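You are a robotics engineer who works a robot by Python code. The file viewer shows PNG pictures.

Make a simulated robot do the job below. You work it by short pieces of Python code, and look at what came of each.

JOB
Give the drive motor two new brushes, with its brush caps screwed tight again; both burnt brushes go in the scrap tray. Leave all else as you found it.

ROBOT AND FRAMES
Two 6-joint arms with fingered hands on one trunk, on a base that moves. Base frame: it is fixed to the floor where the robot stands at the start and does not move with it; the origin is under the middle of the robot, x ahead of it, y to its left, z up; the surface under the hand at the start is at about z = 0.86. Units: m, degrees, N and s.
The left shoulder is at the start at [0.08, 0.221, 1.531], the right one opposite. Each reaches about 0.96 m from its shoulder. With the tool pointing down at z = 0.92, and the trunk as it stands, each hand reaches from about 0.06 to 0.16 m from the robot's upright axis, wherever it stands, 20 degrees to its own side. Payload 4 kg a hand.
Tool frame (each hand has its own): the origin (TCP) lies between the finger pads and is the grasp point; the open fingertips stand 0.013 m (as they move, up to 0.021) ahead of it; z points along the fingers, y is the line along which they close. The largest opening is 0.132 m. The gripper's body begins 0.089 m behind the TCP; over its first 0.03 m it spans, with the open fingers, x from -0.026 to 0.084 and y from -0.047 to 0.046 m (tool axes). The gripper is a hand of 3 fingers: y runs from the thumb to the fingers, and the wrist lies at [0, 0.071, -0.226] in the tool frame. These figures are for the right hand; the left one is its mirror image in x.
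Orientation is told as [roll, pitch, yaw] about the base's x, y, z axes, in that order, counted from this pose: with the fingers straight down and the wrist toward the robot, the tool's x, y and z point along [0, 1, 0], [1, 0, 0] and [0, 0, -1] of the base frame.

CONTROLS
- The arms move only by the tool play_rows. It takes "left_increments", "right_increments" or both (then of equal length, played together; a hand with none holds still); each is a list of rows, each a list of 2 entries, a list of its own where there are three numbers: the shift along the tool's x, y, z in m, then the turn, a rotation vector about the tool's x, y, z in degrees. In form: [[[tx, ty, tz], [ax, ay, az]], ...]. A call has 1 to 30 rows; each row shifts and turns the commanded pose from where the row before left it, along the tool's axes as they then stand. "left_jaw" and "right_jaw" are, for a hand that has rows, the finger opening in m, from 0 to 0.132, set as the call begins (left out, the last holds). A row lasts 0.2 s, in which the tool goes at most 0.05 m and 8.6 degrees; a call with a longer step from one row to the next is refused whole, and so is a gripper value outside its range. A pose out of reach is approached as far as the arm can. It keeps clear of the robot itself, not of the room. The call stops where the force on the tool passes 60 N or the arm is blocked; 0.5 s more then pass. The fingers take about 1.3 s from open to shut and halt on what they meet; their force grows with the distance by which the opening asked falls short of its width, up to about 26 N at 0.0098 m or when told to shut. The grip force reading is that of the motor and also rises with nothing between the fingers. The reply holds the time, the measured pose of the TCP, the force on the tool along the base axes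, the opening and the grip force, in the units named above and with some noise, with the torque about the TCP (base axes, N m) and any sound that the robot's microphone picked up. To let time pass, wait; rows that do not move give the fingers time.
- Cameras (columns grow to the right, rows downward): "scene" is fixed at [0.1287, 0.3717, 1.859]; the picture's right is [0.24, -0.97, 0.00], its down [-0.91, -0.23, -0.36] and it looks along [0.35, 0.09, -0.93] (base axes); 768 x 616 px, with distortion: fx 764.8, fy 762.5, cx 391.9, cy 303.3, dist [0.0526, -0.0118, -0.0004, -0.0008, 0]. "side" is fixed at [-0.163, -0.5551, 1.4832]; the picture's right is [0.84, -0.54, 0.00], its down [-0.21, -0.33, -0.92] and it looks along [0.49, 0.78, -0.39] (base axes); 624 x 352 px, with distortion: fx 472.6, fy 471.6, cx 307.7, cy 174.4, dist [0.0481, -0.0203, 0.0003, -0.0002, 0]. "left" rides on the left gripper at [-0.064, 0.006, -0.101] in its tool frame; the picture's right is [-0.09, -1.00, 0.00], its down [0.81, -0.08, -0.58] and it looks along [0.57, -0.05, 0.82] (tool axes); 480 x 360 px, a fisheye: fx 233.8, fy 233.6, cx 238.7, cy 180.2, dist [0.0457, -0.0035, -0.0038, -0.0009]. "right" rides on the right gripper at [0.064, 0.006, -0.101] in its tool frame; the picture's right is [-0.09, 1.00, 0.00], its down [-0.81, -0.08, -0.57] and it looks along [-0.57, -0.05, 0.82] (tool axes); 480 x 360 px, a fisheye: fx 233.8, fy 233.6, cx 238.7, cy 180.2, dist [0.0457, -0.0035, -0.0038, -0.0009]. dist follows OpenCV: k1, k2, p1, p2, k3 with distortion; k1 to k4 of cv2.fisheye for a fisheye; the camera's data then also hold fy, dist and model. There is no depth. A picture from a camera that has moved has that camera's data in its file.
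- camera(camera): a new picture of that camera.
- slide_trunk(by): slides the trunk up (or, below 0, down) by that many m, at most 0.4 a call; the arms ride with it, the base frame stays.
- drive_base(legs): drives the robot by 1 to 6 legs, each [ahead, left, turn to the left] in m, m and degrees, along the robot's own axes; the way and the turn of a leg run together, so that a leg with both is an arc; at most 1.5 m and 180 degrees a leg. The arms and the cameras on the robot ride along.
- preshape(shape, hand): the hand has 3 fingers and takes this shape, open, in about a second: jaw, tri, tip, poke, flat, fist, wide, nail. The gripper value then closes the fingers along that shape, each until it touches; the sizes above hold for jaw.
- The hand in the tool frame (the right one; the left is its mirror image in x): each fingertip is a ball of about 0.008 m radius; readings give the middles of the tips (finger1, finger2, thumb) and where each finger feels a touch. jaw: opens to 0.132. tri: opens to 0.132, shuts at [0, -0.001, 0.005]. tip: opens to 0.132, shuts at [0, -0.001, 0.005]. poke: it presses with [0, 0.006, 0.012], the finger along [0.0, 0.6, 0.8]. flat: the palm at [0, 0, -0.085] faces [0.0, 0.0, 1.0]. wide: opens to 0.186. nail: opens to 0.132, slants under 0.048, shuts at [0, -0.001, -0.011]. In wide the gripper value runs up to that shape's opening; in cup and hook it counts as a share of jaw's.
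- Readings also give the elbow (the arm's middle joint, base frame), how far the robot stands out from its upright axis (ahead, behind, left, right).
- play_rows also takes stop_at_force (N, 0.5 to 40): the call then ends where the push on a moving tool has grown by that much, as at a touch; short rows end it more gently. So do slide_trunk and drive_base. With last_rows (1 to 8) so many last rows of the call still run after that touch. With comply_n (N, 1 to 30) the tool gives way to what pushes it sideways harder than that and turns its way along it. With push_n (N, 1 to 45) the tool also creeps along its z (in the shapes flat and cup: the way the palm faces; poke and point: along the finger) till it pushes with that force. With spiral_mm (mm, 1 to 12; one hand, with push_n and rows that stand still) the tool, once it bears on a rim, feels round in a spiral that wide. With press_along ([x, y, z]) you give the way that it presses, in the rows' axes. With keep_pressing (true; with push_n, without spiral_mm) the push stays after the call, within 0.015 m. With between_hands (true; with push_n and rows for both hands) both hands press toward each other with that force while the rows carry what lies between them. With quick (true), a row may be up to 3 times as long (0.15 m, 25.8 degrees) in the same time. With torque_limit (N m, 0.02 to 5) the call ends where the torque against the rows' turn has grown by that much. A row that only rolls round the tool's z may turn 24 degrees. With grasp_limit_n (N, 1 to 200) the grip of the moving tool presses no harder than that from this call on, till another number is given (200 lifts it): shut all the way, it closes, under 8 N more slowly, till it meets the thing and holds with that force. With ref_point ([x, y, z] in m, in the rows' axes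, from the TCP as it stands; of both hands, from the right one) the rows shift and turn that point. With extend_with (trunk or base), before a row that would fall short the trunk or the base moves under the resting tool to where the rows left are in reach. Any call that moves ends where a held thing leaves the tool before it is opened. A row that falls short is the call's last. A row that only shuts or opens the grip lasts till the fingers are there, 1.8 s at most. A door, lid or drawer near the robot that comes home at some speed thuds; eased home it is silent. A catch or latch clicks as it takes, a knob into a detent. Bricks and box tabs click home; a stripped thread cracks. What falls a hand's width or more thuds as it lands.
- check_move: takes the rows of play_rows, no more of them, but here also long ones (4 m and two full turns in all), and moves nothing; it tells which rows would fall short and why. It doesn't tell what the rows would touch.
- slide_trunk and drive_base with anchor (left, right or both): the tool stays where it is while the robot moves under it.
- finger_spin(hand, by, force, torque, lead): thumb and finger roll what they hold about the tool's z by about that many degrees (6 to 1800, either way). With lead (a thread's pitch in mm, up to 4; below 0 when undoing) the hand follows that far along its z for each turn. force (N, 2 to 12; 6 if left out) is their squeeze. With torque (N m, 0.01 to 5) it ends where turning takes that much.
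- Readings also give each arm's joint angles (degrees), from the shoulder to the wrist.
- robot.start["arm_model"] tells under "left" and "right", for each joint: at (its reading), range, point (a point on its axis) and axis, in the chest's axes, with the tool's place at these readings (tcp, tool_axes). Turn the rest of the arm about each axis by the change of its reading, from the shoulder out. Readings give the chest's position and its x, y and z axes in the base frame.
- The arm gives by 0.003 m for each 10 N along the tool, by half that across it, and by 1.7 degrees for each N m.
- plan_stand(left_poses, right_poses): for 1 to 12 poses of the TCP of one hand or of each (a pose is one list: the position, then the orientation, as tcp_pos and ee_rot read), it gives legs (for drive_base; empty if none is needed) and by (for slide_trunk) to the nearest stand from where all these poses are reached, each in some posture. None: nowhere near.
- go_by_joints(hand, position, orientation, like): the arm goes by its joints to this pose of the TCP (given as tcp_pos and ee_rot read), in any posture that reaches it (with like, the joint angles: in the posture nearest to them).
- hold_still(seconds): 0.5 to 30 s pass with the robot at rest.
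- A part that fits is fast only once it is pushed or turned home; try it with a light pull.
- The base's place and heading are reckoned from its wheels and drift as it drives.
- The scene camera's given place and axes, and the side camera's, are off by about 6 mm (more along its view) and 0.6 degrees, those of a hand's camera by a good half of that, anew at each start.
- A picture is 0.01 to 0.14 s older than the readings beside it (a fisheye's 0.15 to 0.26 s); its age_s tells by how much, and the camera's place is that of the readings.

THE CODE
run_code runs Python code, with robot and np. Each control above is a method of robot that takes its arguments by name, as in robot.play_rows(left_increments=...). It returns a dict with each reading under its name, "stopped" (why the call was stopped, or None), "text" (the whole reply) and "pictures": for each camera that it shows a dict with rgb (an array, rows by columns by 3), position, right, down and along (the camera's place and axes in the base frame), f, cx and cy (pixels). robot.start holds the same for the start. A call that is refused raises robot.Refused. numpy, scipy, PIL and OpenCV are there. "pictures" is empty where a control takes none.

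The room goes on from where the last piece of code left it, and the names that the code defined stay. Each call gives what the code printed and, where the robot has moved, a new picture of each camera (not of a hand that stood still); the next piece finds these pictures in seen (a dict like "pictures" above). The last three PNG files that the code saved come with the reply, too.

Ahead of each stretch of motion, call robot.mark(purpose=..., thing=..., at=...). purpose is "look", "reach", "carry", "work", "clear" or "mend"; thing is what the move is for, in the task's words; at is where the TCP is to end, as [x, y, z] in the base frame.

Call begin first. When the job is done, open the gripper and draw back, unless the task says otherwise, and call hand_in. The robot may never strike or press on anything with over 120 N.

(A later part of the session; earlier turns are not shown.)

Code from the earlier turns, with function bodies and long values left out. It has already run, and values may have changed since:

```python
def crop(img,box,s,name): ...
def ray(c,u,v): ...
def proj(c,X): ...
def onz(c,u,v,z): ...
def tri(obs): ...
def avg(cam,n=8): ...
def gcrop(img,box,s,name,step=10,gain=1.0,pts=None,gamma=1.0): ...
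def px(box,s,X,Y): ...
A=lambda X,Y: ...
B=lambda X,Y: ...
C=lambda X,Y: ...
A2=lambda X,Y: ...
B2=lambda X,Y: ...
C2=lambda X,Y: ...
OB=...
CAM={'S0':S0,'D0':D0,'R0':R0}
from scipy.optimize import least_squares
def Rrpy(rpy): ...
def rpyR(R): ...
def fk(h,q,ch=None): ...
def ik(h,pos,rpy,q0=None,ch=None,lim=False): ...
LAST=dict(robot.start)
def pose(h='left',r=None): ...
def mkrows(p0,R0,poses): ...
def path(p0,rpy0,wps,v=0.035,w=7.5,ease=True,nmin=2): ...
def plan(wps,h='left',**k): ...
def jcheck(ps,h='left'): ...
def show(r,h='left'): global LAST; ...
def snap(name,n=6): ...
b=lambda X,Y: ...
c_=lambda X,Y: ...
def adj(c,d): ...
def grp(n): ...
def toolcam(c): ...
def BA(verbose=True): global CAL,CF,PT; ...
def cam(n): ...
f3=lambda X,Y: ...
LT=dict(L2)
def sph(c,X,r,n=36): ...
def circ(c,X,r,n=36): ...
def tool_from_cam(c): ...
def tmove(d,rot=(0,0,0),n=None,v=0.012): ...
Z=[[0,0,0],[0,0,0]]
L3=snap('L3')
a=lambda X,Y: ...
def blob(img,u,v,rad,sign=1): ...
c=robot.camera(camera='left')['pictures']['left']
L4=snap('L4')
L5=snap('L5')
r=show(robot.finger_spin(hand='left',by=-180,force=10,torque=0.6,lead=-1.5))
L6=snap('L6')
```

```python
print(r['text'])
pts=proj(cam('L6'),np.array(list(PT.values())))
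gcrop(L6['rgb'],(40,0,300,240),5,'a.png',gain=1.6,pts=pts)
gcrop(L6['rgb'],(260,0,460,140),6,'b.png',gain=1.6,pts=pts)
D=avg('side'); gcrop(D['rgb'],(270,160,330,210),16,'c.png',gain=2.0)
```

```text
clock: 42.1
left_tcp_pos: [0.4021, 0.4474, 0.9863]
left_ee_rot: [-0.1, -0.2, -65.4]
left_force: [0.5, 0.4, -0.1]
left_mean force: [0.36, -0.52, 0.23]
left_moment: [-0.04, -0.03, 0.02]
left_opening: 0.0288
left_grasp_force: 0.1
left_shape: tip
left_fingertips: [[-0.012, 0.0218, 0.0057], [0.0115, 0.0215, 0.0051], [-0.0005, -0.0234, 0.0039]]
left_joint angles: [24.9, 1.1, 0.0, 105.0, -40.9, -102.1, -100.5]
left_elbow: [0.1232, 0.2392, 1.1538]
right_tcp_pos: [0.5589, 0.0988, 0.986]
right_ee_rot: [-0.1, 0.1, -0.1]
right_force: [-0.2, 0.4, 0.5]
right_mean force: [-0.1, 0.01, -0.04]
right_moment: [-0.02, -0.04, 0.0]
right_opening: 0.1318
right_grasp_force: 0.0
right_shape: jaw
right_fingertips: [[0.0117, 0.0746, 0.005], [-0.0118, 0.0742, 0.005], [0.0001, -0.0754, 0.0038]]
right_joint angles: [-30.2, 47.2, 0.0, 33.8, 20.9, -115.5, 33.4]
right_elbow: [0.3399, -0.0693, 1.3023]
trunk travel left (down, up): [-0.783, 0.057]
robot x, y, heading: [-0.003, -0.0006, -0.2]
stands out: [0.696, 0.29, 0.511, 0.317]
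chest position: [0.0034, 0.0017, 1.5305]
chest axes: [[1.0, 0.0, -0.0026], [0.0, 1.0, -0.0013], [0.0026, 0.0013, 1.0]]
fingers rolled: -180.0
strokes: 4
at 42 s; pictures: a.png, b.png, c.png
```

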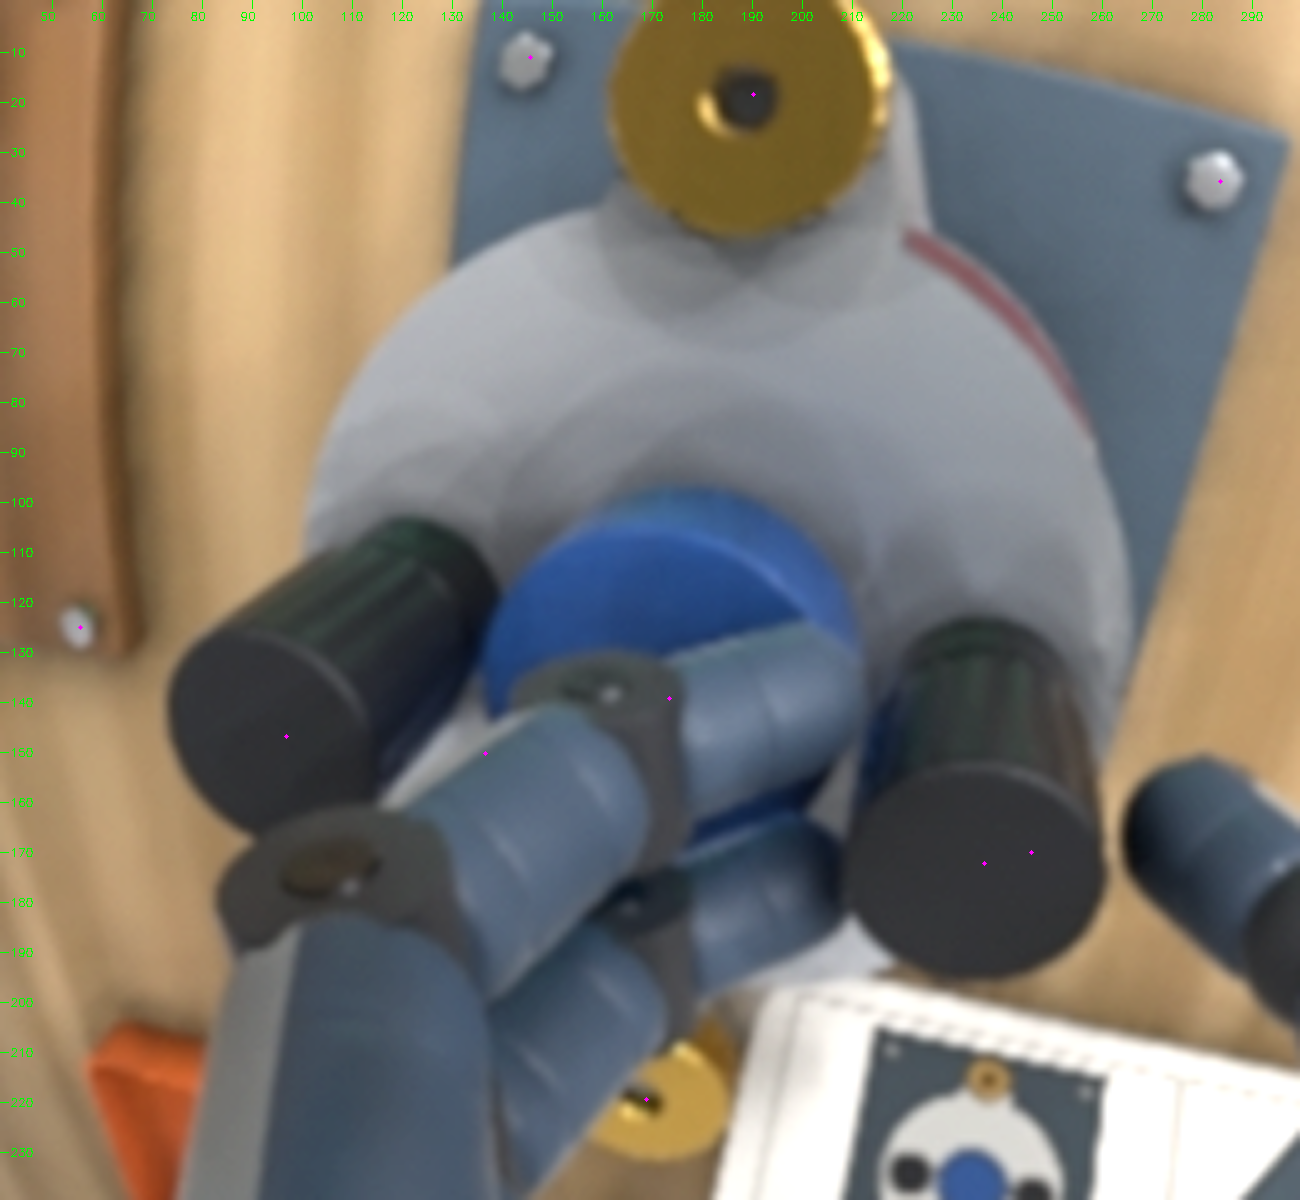

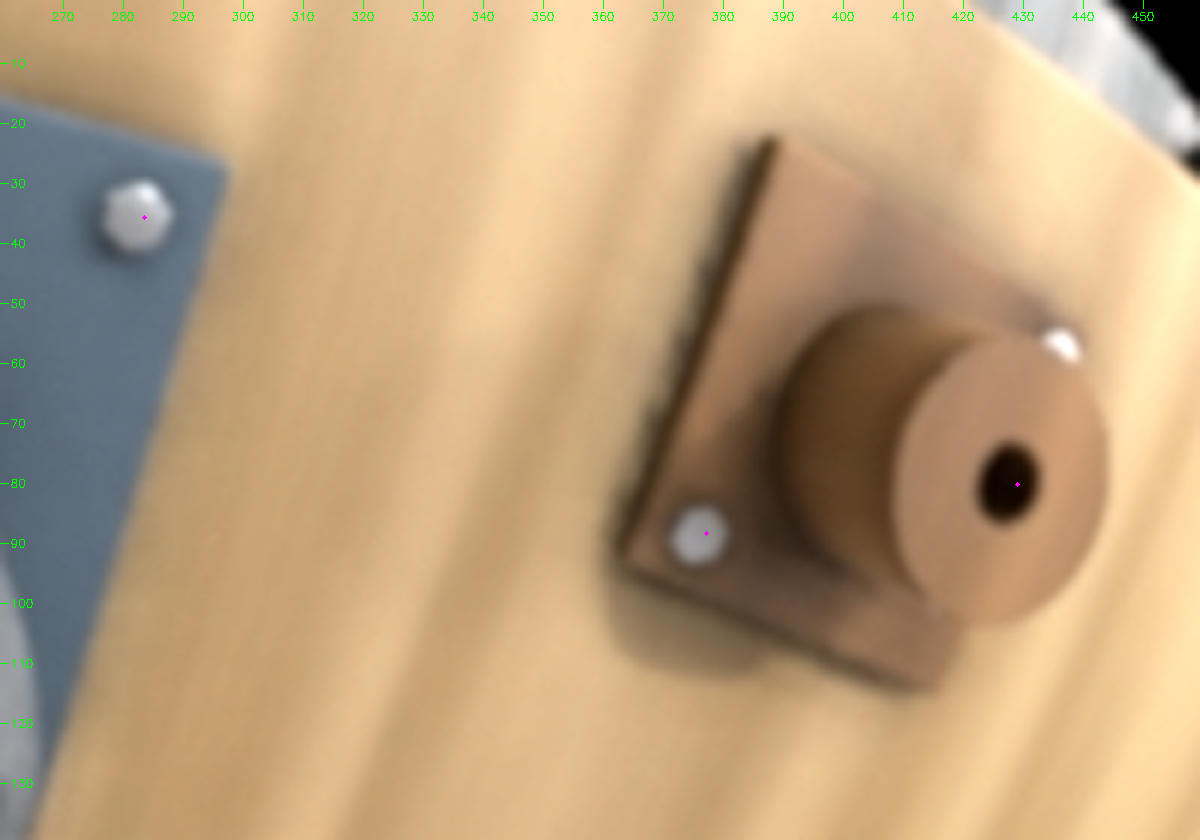

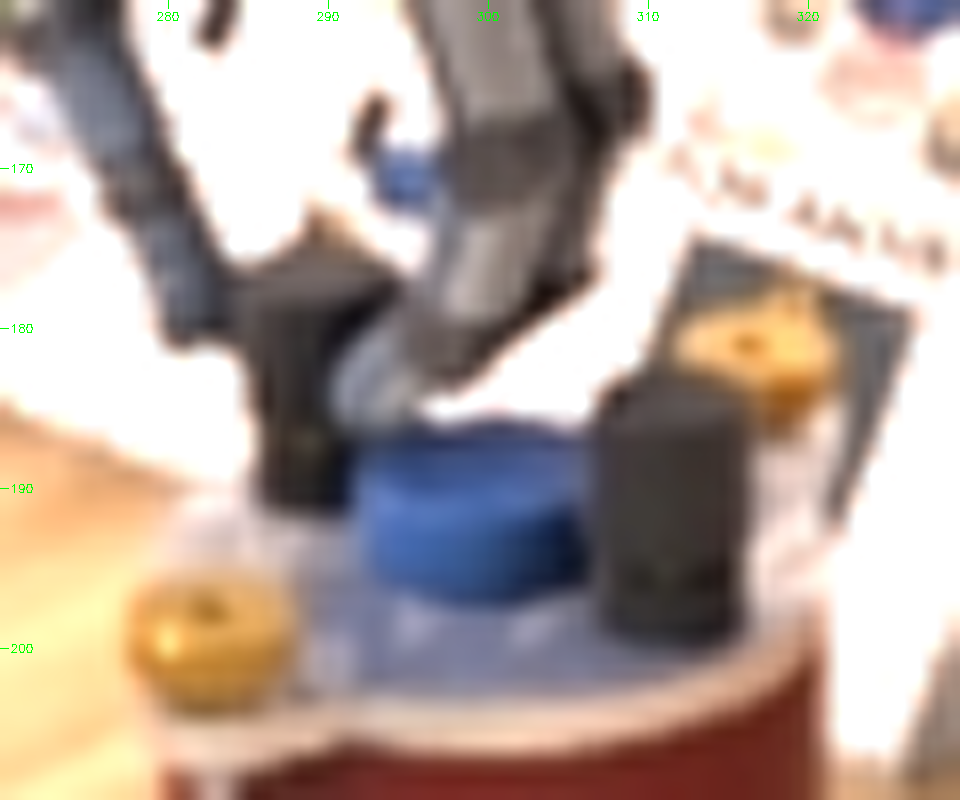

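```python
from scipy.ndimage import map_coordinates, gaussian_filter
a=lambda X,Y:px((40,0),5,X,Y); b=lambda X,Y:px((260,0),6,X,Y)
for k,v in dict(nutN=a(741,101),mNL=b(137,217),mNR=a(524,60),nutF=a(641,1106),sB=b(698,536),sH=b(1008,482),bFL=a(76,628),capR=a(268,739)).items(): OB[k]['L6']=v
BA()
for n in ['L1','L2','L3','L6']:
    p,R=tool_from_cam(cam(n)); print(n,p,rpyR(R),'read',CAM[n]['r']['left_tcp_pos'],CAM[n]['r']['left_ee_rot'])
    print('capL in tool',R.T@(PT['capL']-p))
def edges(img,uv,nrm,w=3.0,sign=0):
    g=gaussian_filter(img.astype(float),(0.5,0.5,0)); t=np.arange(-w,w+.01,.1); out=[];st=[]
    for p,n in zip(uv,nrm):
        q=p+t[:,None]*n; pr=np.stack([map_coordinates(g[:,:,k],[q[:,1],q[:,0]],order=3,prefilter=False) for k in range(3)],1)
        d=np.gradient(pr,axis=0); m=np.linalg.norm(d,axis=1) if sign==0 else sign*d.sum(1)
        i=np.argmax(m); out.append(q[i]); st.append(m[i] if 0<i<len(t)-1 else 0)
    return np.array(out),np.array(st)
def circ_edges(c,X,r,angs,w=3,sign=0):
    t=np.radians(angs); f=lambda rr:proj(c,np.array(X)+rr*np.stack([np.cos(t),np.sin(t),0*t],1))
    uv=f(r); tg=proj(c,np.array(X)+r*np.stack([np.cos(t+.01),np.sin(t+.01),0*t],1))-uv
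    n=np.stack([tg[:,1],-tg[:,0]],1); n/=np.linalg.norm(n,axis=1)[:,None]; n*=np.sign(((f(r*1.05)-uv)*n).sum(1))[:,None]
    e,s=edges(c['rgb'],uv,n,w,sign); return e[s>0]
def fitcirc(obs,x0,free):
    """x=(cx,cy,z,r); obs=[(cam,edge px)]"""
    x0=np.array(x0,float); rays=[ray(c,*p) for c,e in obs for p in e]; O=np.array([r[0] for r in rays]); Dd=np.array([r[1] for r in rays])
    def f(y):
        x=x0.copy(); x[free]=y; Q=O+Dd*((x[2]-O[:,2])/Dd[:,2])[:,None]; return (np.hypot(Q[:,0]-x[0],Q[:,1]-x[1])-x[3])*1000
    s=least_squares(f,x0[free],x_scale=.001,loss='soft_l1',f_scale=.15); x=x0.copy(); x[free]=s.x; return x,float(np.median(np.abs(s.fun)))
obs=[]
for n,an in [('L2',np.arange(-60,110,6)),('L3',np.arange(-60,100,6))]:
    obs.append((cam(n),circ_edges(cam(n),PT['capL'],.013,an,sign=1)))
obs.append((cam('S0'),circ_edges(cam('S0'),PT['capL'],.013,np.arange(-60,100,8),2,sign=1)))
xc,e=fitcirc(obs,[*PT['capL'],.013],[0,1,2,3]); print('capL before',xc,e)
print([fitcirc([o],xc,[2]) for o in obs])
o=(cam('L6'),circ_edges(cam('L6'),xc[:3]+[0,0,.001],xc[3],np.arange(-20,110,6),sign=1))
print('capL now',fitcirc([o],xc,[2]))
```

```text
S0 {'nutF': [-0.0, -0.5], 'nutN': [-0.1, -0.5]}
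D0 {}
L1 {}
L2 {}
L3 {}
L6 {}
R0 {}
cost 19.713392467863333
S [ 0.0034 -0.0007 -0.0037 -0.0066  0.0052  0.0036] +- [0.0027 0.0027 0.0039 0.0029 0.0028 0.0022]
D [-0.0022  0.0007  0.0025 -0.     -0.0058 -0.0007] +- [0.0032 0.003  0.0058 0.0025 0.0025 0.0026]
R [ 0.0003 -0.0003  0.005   0.0004  0.0006  0.0015] +- [0.0018 0.0017 0.0018 0.0031 0.0037 0.0031]
L [ 0.0004  0.001  -0.0008 -0.0003  0.0009 -0.0019] +- [0.0004 0.0004 0.0005 0.0026 0.0025 0.0021]
nutF [0.4794 0.4296 0.968 ] +- [0.0012 0.0008 0.0012]
nutN [0.3515 0.3892 0.9677] +- [0.0007 0.0008 0.0012]
capL [0.4042 0.4456 0.9905] +- [0.0009 0.0008 0.0012]
capR [0.427  0.3725 0.9907] +- [0.0009 0.0009 0.0012]
blue [0.4144 0.4092 0.9698] +- [0.001  0.0009 0.0016]
mNL [0.3275 0.447  0.8707] +- [0.0008 0.0008 0.0015]
mNR [0.3645 0.3285 0.8707] +- [0.0009 0.001  0.0015]
mFR [0.5025 0.3718 0.8707] +- [0.0013 0.001  0.0016]
bNL [0.3753 0.2187 0.8736] +- [0.001  0.0014 0.0015]
bFL [0.5184 0.2638 0.8736] +- [0.0013 0.0013 0.0016]
bNR [ 0.4479 -0.0102  0.8737] +- [0.0013 0.0023 0.0016]
bFR [0.5913 0.0358 0.8736] +- [0.0017 0.0022 0.0016]
br1 [0.4118 0.1881 0.9204] +- [0.001  0.0014 0.0014]
br2 [0.4297 0.1308 0.9202] +- [0.0011 0.0017 0.0014]
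mFL [0.4647 0.4903 0.8707] +- [0.0011 0.0009 0.0016]
sH [0.2736 0.5743 0.9033] +- [0.0009 0.0011 0.0016]
sB [0.3115 0.555  0.8701] +- [0.0009 0.0011 0.0017]
L1 [0.3692 0.5212 1.0408] [  0.1889   0.1933 -84.9694] read [0.3676, 0.5219, 1.0402] [0.2, 0.2, -84.8]
capL in tool [0.0281 0.0785 0.0502]
L2 [0.4036 0.4469 1.024 ] [ -0.2203  -0.0046 -94.9333] read [0.4036, 0.4459, 1.0227] [-0.1, 0.0, -95.2]
capL in tool [0.0009 0.0012 0.0335]
L3 [0.4061 0.4444 0.9877] [ -0.1391  -0.0995 -95.0605] read [0.4059, 0.445, 0.9861] [-0.1, -0.1, -95.2]
capL in tool [-0.002  -0.001  -0.0027]
L6 [0.4022 0.4464 0.9872] [ -0.0806  -0.1687 -65.3482] read [0.4021, 0.4474, 0.9863] [-0.1, -0.2, -65.4]
capL in tool [ 0.0015  0.0015 -0.0033]
capL before [0.4035 0.4455 0.9926 0.0132] 0.06999455171367679
[(array([0.4035, 0.4455, 0.9926, 0.0132]), 0.05368245801910809), (array([0.4035, 0.4455, 0.9927, 0.0132]), 0.06484295319552497), (array([0.4035, 0.4455, 0.9926, 0.0132]), 0.09318736403587327)]
capL now (array([0.4035, 0.4455, 0.9929, 0.0132]), 0.2054084810806968)
at 42 s; pictures: none, as the robot has not moved
```

```python
r=show(robot.finger_spin(hand='left',by=-360,force=10,lead=-1.5))
L7=snap('L7')
pts=proj(cam('L7'),np.array(list(PT.values())))
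gcrop(L7['rgb'],(40,0,300,240),5,'a.png',gain=1.6,pts=pts)
D=avg('side'); gcrop(D['rgb'],(270,160,330,210),16,'c.png',gain=2.0)
```

```text
t 110.2 stopped: None
left_tcp_pos: [0.4024, 0.4461, 0.988]
left_ee_rot: [-0.8, -0.7, -65.9]
left_force: [-0.5, -0.9, -0.3]
left_mean force: [-0.55, 0.15, -0.3]
left_moment: [-0.01, -0.01, 0.0]
left_opening: 0.0298
left_grasp_force: 0.0
left_shape: tip
left_fingertips: [[-0.0123, 0.0233, 0.0052], [0.0119, 0.0235, 0.0049], [-0.0003, -0.0241, 0.0038]]
left_joint angles: [24.9, 1.4, 0.0, 104.9, -40.5, -102.5, -101.5]
left_elbow: [0.1213, 0.2406, 1.1586]
trunk travel left (down, up): [-0.783, 0.057]
chest position: [0.0035, 0.0017, 1.5305]
fingers rolled: -330.0
strokes: 7
at 110 s; pictures: scene, side, a.png, c.png
```

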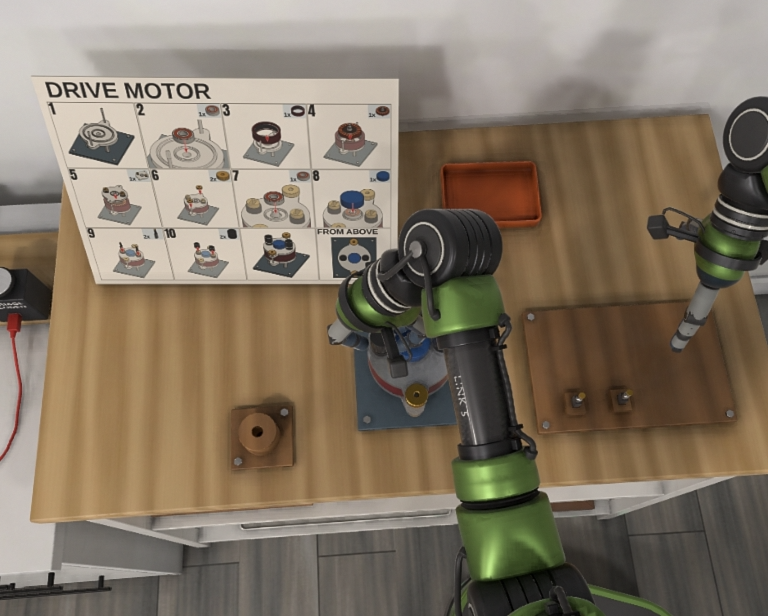

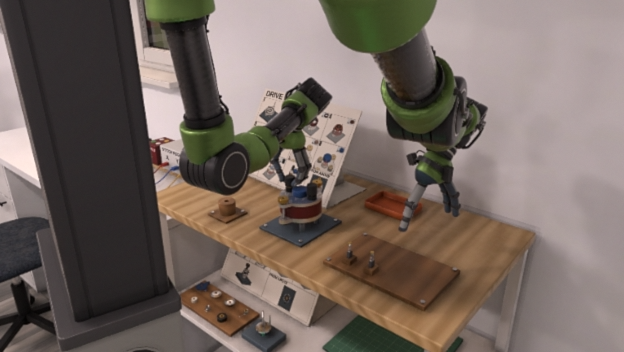

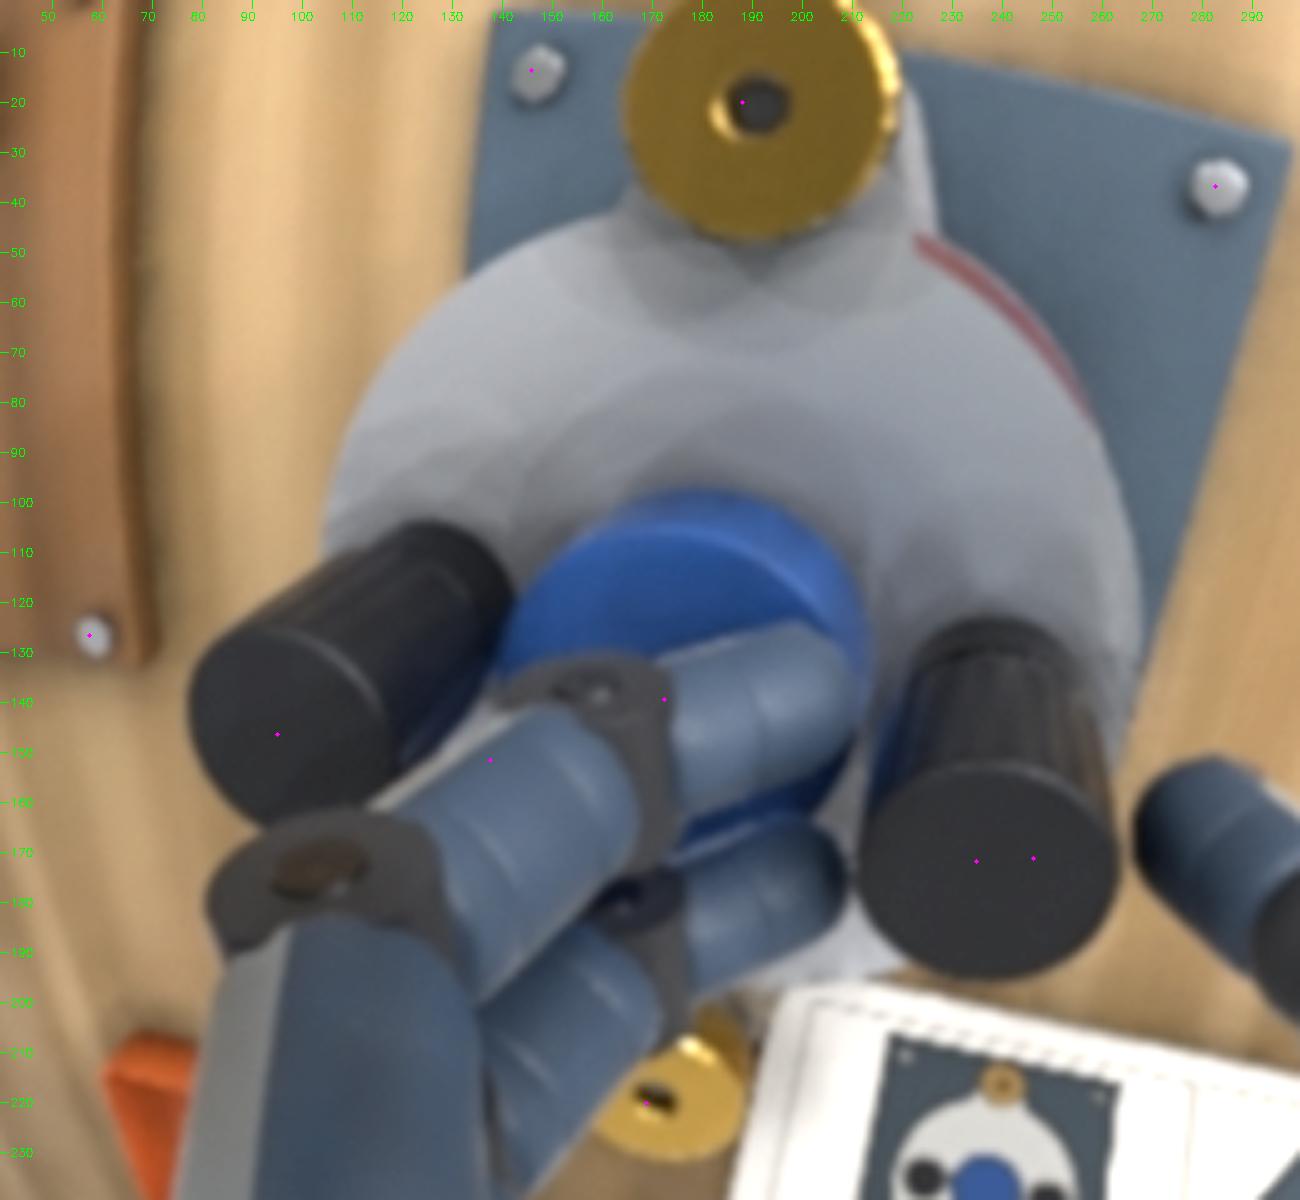

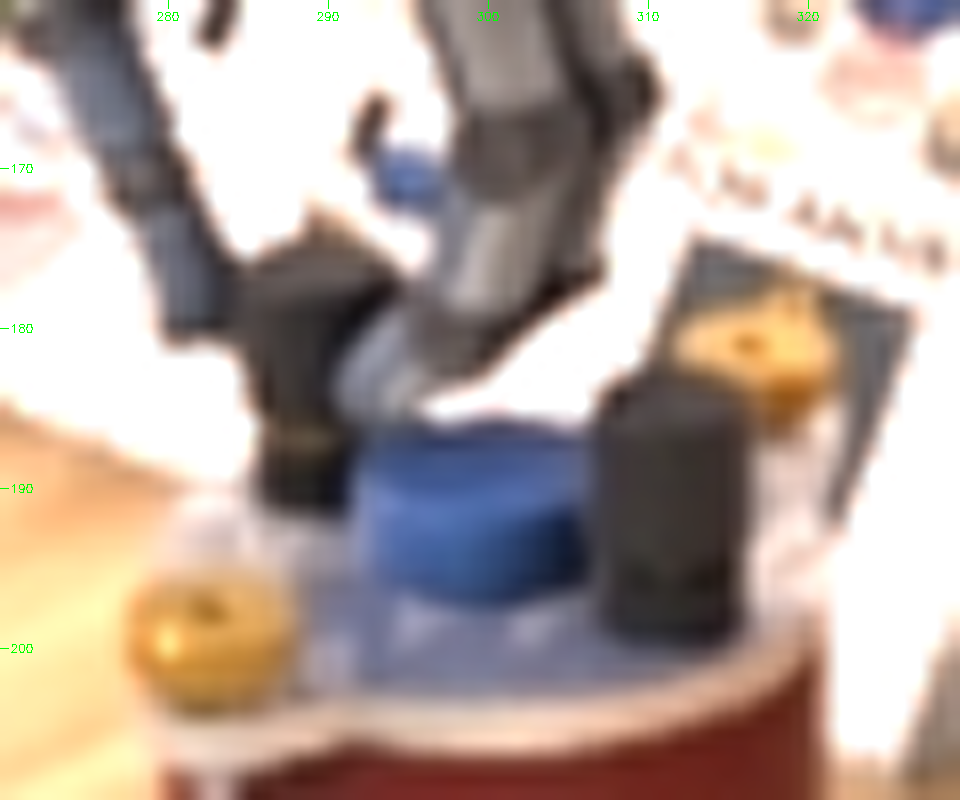

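```python
r=show(robot.finger_spin(hand='left',by=-540,force=8,lead=-1.5))
L8=snap('L8')
pts=proj(cam('L8'),np.array(list(PT.values())))
gcrop(L8['rgb'],(40,0,300,240),5,'a.png',gain=1.6,pts=pts)
D=avg('side'); gcrop(D['rgb'],(270,160,330,210),16,'c.png',gain=2.0)
```

```text
t 178.7 stopped: None
left_tcp_pos: [0.4029, 0.4476, 0.9878]
left_ee_rot: [-0.7, -0.5, -65.9]
left_force: [0.0, 0.0, 0.5]
left_mean force: [-0.7, 0.06, -0.25]
left_moment: [0.01, 0.03, -0.02]
left_opening: 0.0285
left_grasp_force: 0.0
left_shape: tip
left_fingertips: [[-0.0122, 0.0222, 0.0048], [0.0121, 0.022, 0.0038], [0.0001, -0.0224, 0.0039]]
left_joint angles: [25.0, 1.4, 0.0, 105.0, -40.5, -102.3, -101.6]
left_elbow: [0.1221, 0.2392, 1.1583]
trunk travel left (down, up): [-0.783, 0.057]
chest position: [0.0035, 0.0017, 1.5305]
fingers rolled: -330.0
strokes: 7
at 179 s; pictures: scene, side, a.png, c.png
```

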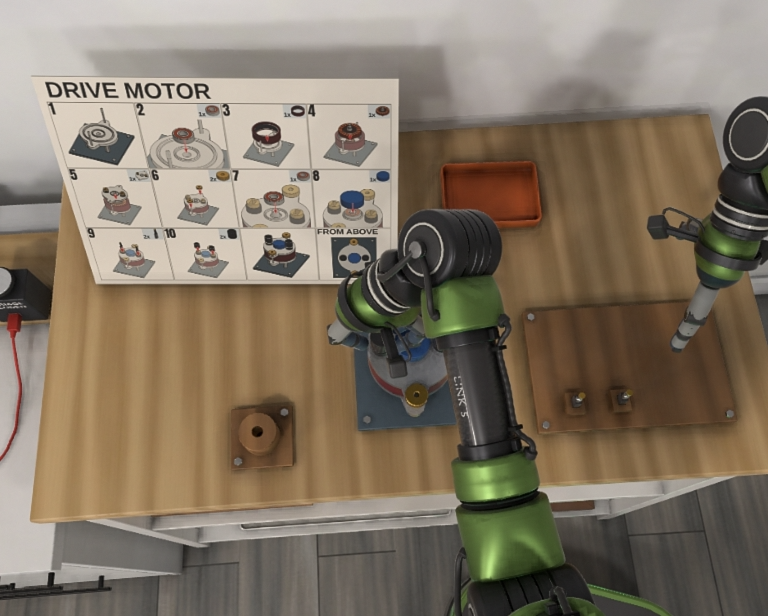

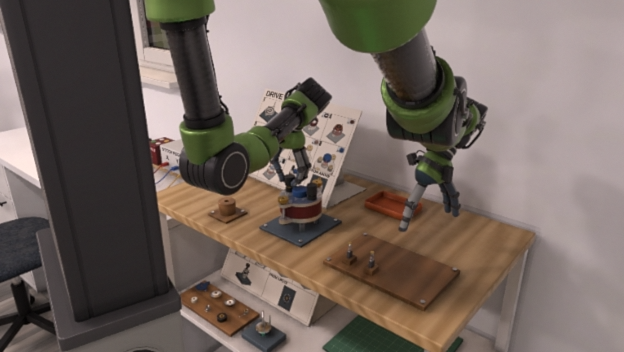

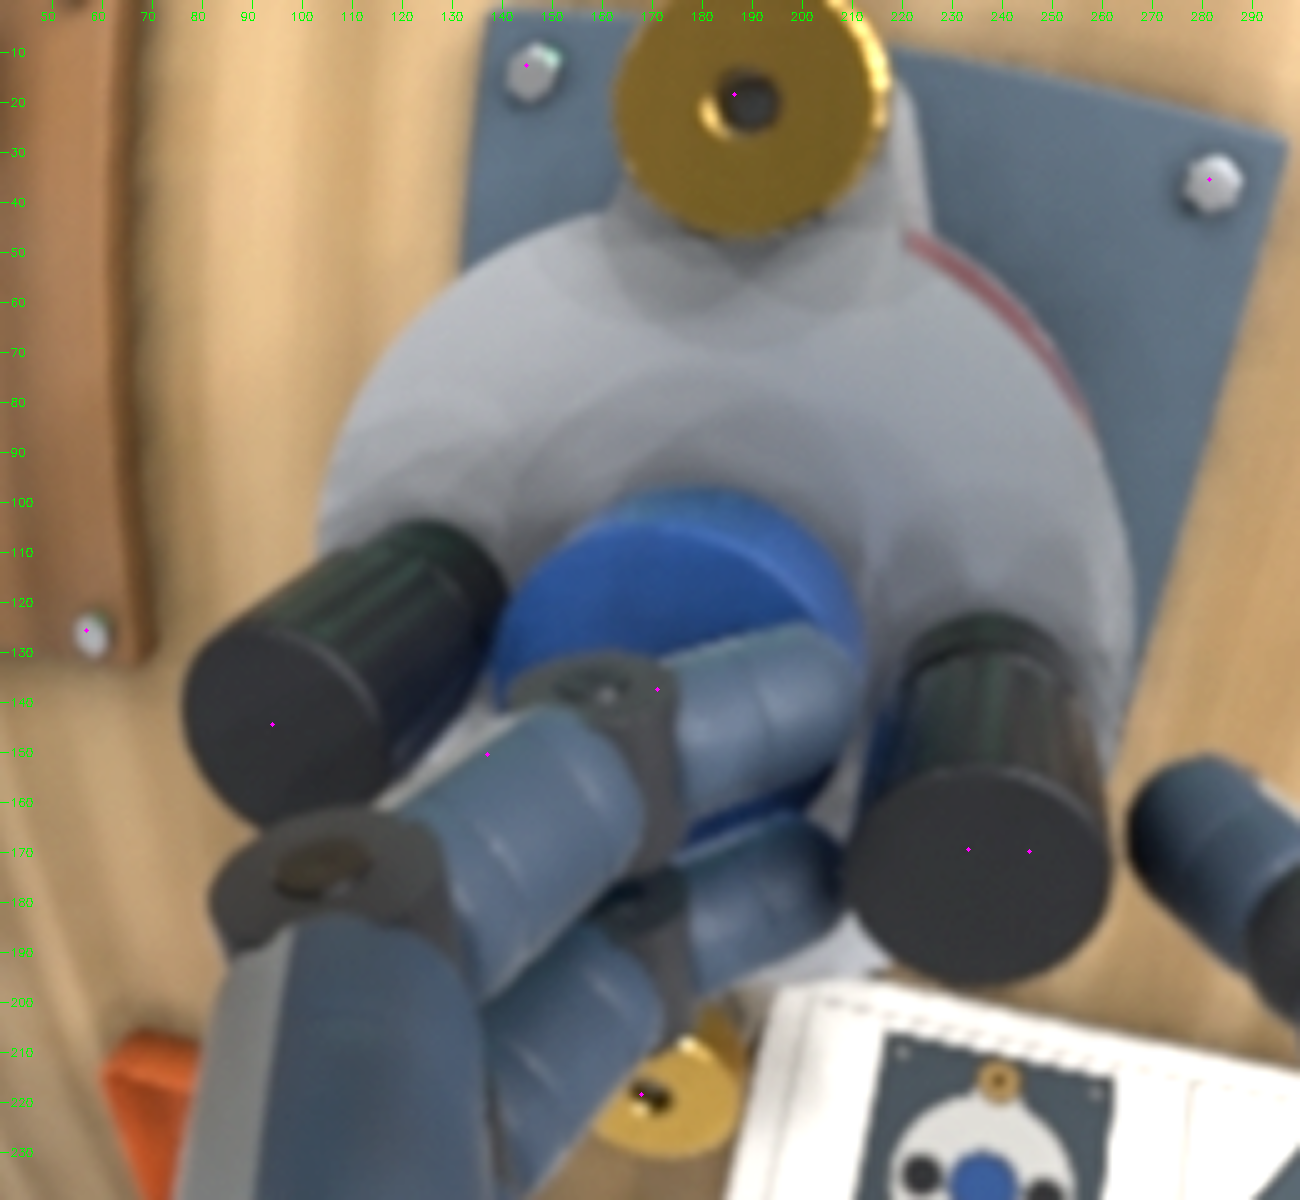

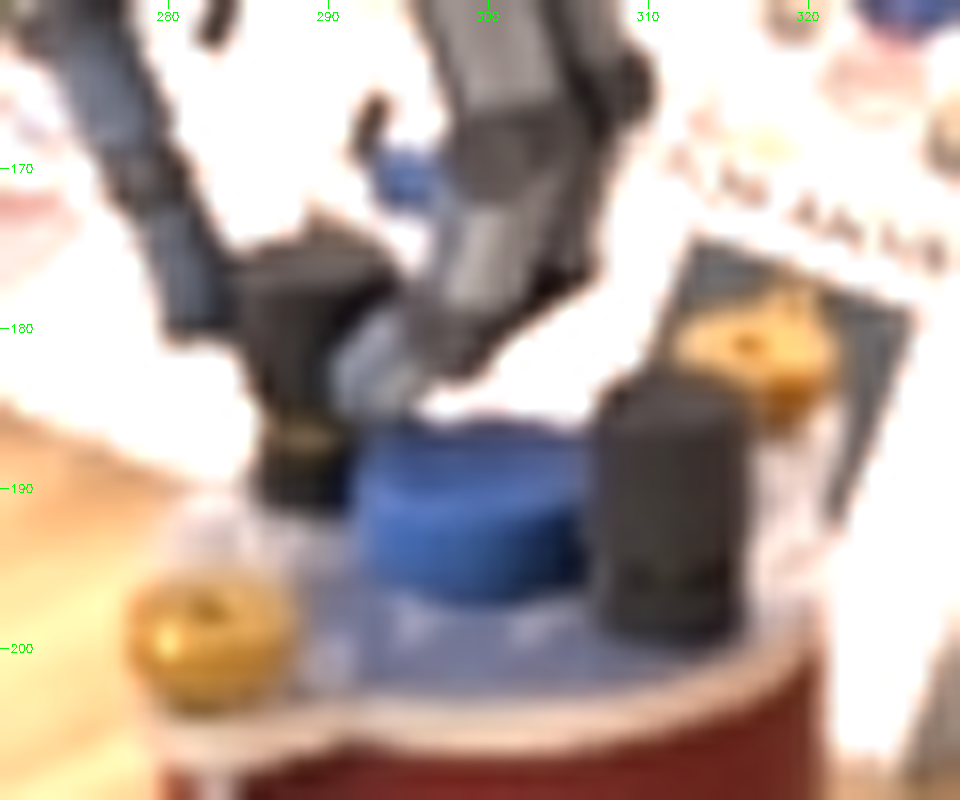

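```python
CMD={'p':np.array(LAST['left_tcp_pos'],float),'a':np.array(LAST['left_ee_rot'],float)}
def sync(): CMD['p']=np.array(LAST['left_tcp_pos'],float); CMD['a']=np.array(LAST['left_ee_rot'],float)
def brief(r):
    global LAST
    LAST={**LAST,**{k:v for k,v in r.items() if k!='pictures'}}
    ex={k:v for k,v in r.items() if not k.startswith('right_') and k not in ('pictures','text','stopped','clock','left_tcp_pos','left_ee_rot','left_force','left_moment','left_opening','left_grasp_force','left_shape','left_fingertips','left_joint angles','left_elbow','trunk travel left (down, up)','robot x, y, heading','stands out','chest position','chest axes',"left joints allow a turn about the tool's z of")}
    print(r['clock'],'stop:',r['stopped'],'p',r['left_tcp_pos'],r['left_ee_rot'],'F',r['left_force'],'M',r['left_moment'],'open',r['left_opening'],'gf',r['left_grasp_force'],ex)
    return r
def go(wps,jaw=None,pre=0,post=0,v=0.035,w=7.5,ease=True,nmin=2,dry=False,**k):
    ps=path(CMD['p'],CMD['a'],[(np.array(p,float),np.array(a,float)) for p,a in wps],v=v,w=w,ease=ease,nmin=nmin)
    rows=[Z]*pre+mkrows(CMD['p'],Rrpy(CMD['a']),ps)+[Z]*post
    if dry: jcheck(ps); print(len(rows),robot.check_move(left_increments=rows)['text']); return
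    if jaw is not None: k['left_jaw']=jaw
    r=brief(robot.play_rows(left_increments=rows,**k))
    if r['stopped']: sync()
    else: CMD['p']=np.array(wps[-1][0],float); CMD['a']=np.array(wps[-1][1],float)
    return r
def roll(deg,dz=0,jaw=None,pre=1,extra=None,post=0,step=21,**k):
    """turn about the tool's z; dz is along the tool (down positive)"""
    n=int(np.ceil(abs(deg)/step)); rows=[Z]*pre+[[[0,0,dz/n],[0,0,deg/n]]]*n
    if extra: rows+=[[[0,0,extra],[0,0,0]]]
    rows+=[Z]*post
    if jaw is not None: k['left_jaw']=jaw
    r=brief(robot.play_rows(left_increments=rows,**k))
    if r['stopped']: sync()
    else: CMD['p']=CMD['p']+Rrpy(CMD['a'])[:,2]*(dz+(extra or 0)); CMD['a']=CMD['a']+[0,0,-deg]
    return r
robot.mark(purpose='work',thing='left brush cap',at=[0.404,0.446,0.992])
r=go([([0.4038,0.4458,0.9890],[0,0,-131])],jaw=0.035,w=8,ease=False)
r=roll(-80,dz=-0.0004,jaw=0.0,extra=-0.0012,post=3,grasp_limit_n=10)
print(r['text'])
L9=snap('L9')
gcrop(L9['rgb'],(100,0,360,240),5,'a.png',gain=1.6)
D=avg('side'); gcrop(D['rgb'],(270,160,330,210),16,'c.png',gain=2.0)
```

```text
181.1 stop: None p [0.4035, 0.4448, 0.9906] [0.1, 0.0, -130.9] F [-0.6, 0.5, -0.3] M [0.01, -0.01, -0.01] open 0.0344 gf 0.0 {}
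183.6 stop: None p [0.4033, 0.4458, 0.9895] [0.1, 0.1, -50.5] F [4.3, 3.3, -2.3] M [0.02, -0.06, 0.0] open 0.0184 gf 9.9 {'left_mean force': [4.32, 2.72, -2.08], 'left_touch': [[-0.009, 0.0098, 0.0058], [0.0076, 0.0112, 0.005], [0.0, -0.013, 0.004]]}
clock: 183.6
left_tcp_pos: [0.4033, 0.4458, 0.9895]
left_ee_rot: [0.1, 0.1, -50.5]
left_force: [4.3, 3.3, -2.3]
left_mean force: [4.32, 2.72, -2.08]
left_moment: [0.02, -0.06, 0.0]
left_opening: 0.0184
left_grasp_force: 9.9
left_shape: tip
left_fingertips: [[-0.0126, 0.0151, 0.0049], [0.0118, 0.0145, 0.0054], [0.0004, -0.0201, 0.0038]]
left_touch: [[-0.009, 0.0098, 0.0058], [0.0076, 0.0112, 0.005], [0.0, -0.013, 0.004]]
left_joint angles: [24.8, 3.6, 0.0, 102.6, -42.0, -111.5, -89.3]
left_elbow: [0.1356, 0.2458, 1.16]
right_tcp_pos: [0.5596, 0.0999, 0.985]
right_ee_rot: [-0.2, 0.2, -0.1]
right_force: [0.4, -0.7, -0.1]
right_mean force: [-0.32, -0.19, 0.03]
right_moment: [0.0, -0.02, 0.01]
right_opening: 0.1318
right_grasp_force: 0.0
right_shape: jaw
right_fingertips: [[0.0117, 0.0746, 0.005], [-0.0118, 0.0742, 0.005], [0.0001, -0.0754, 0.0038]]
right_joint angles: [-30.2, 47.0, 0.0, 34.3, 21.0, -115.7, 33.5]
right_elbow: [0.3381, -0.0733, 1.3047]
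left joints allow a turn about the tool's z of: [80.0, 0.0]
trunk travel left (down, up): [-0.783, 0.057]
robot x, y, heading: [-0.003, -0.0006, -0.2]
stands out: [0.697, 0.29, 0.502, 0.316]
chest position: [0.0063, 0.0031, 1.5305]
chest axes: [[1.0, -0.0001, -0.0034], [0.0, 1.0, -0.002], [0.0034, 0.002, 1.0]]
at 184 s; pictures: scene, left, side, a.png, c.png
```

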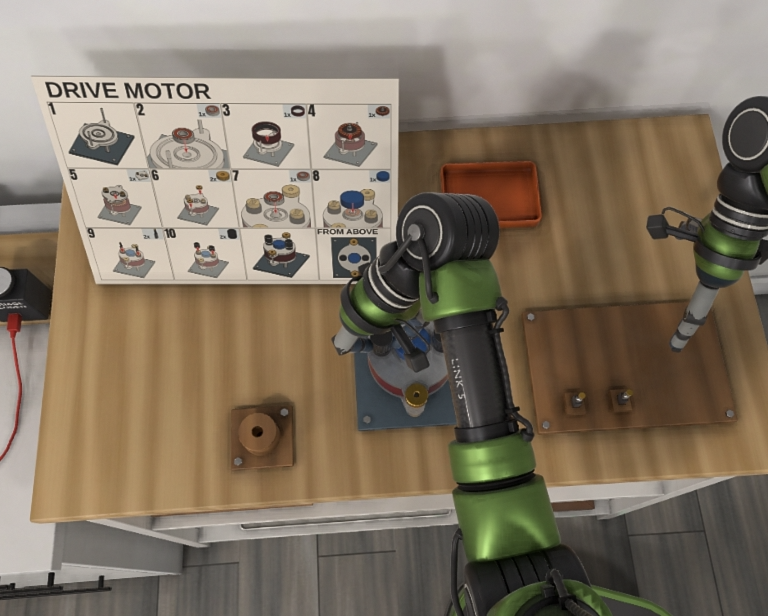

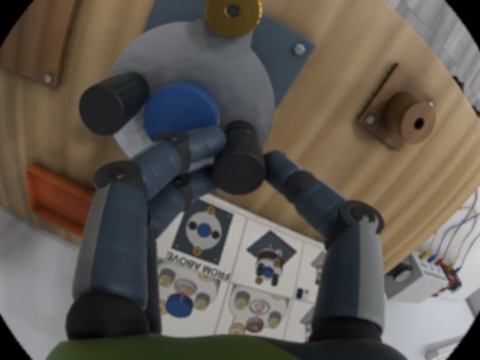

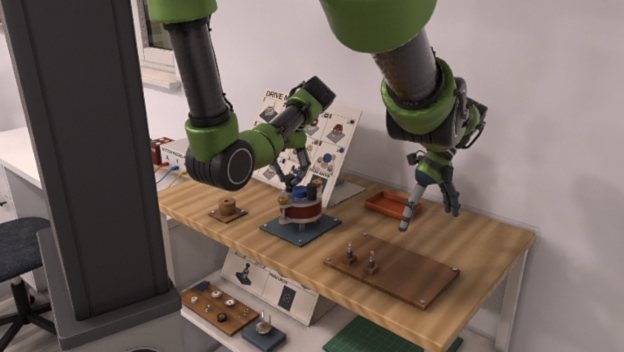

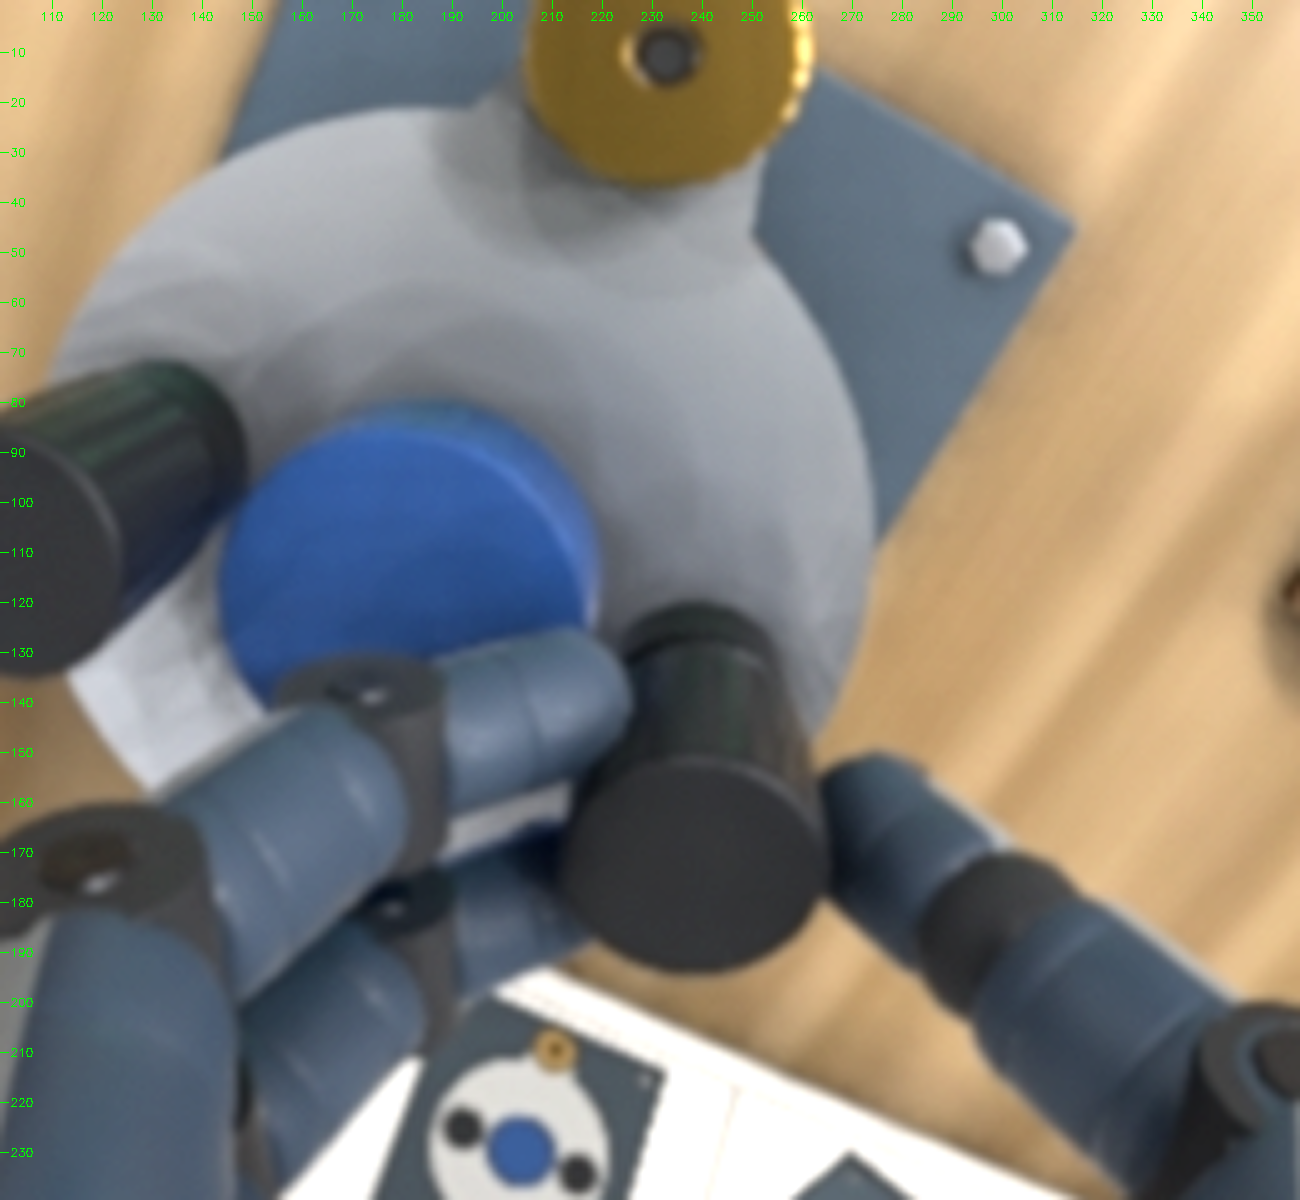

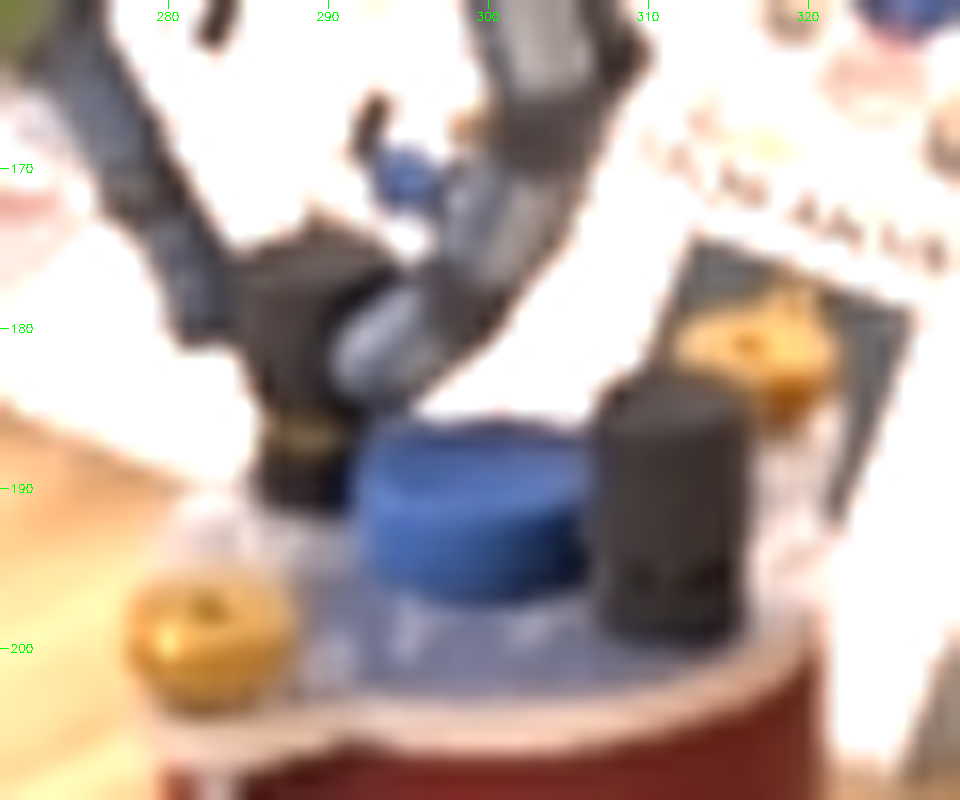

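```python
def undo_loop(xy,y0,y1,nmax,pull=0.0016,rise=0.0004,first=True):
    for i in range(nmax):
        z=CMD['p'][2]-(0.0012 if (i==0 and first) else pull)
        d=np.r_[xy,z]-CMD['p']; deg=CMD['a'][2]-y0; n=4
        ps=[(CMD['p']+d*(k+1)/n,Rrpy([0,0,CMD['a'][2]-deg*(k+1)/n])) for k in range(n)]
        # pure rolls first, the small shift rides in the opening row
        R=Rrpy(CMD['a']); rows=[Z,[(R.T@d).tolist(),[0,0,0]]]+[[[0,0,0],[0,0,deg/n]]]*n
        r=brief(robot.play_rows(left_increments=rows,left_jaw=0.034))
        if r['stopped']: sync(); return r
        CMD['p']=np.r_[xy,z]; CMD['a']=np.array([0,0,y0],float)
        r=roll(y0-y1,dz=-rise,jaw=0.0,extra=-pull,post=3,grasp_limit_n=10)
        if r['stopped']: return r
        F=np.array(r['left_mean force'])
        if F[2]>-1.0: print('free?',i+1); return r
    return r
r=undo_loop([0.4044,0.4462],-131,-52,4)
L10=snap('L10')
gcrop(L10['rgb'],(100,0,360,240),5,'a.png',gain=1.6)
D=avg('side'); gcrop(D['rgb'],(270,160,330,210),16,'c.png',gain=2.0)
```

```text
186.6 stop: None p [0.4042, 0.4457, 0.9906] [0.2, 0.2, -130.8] F [0.2, 0.3, 0.3] M [-0.01, 0.01, 0.0] open 0.0332 gf 0.1 {}
189.2 stop: None p [0.4049, 0.4452, 0.992] [0.1, -0.2, -52.0] F [0.8, 0.6, -0.1] M [0.01, 0.04, 0.0] open 0.0181 gf 7.2 {'left_mean force': [-0.38, 0.17, -0.07], 'left_touch': [[-0.0098, 0.0121, 0.0053], [0.0069, 0.0115, 0.005], [0.0004, -0.0115, 0.0045]]}
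free? 1
at 189 s; pictures: scene, side, a.png, c.png
```

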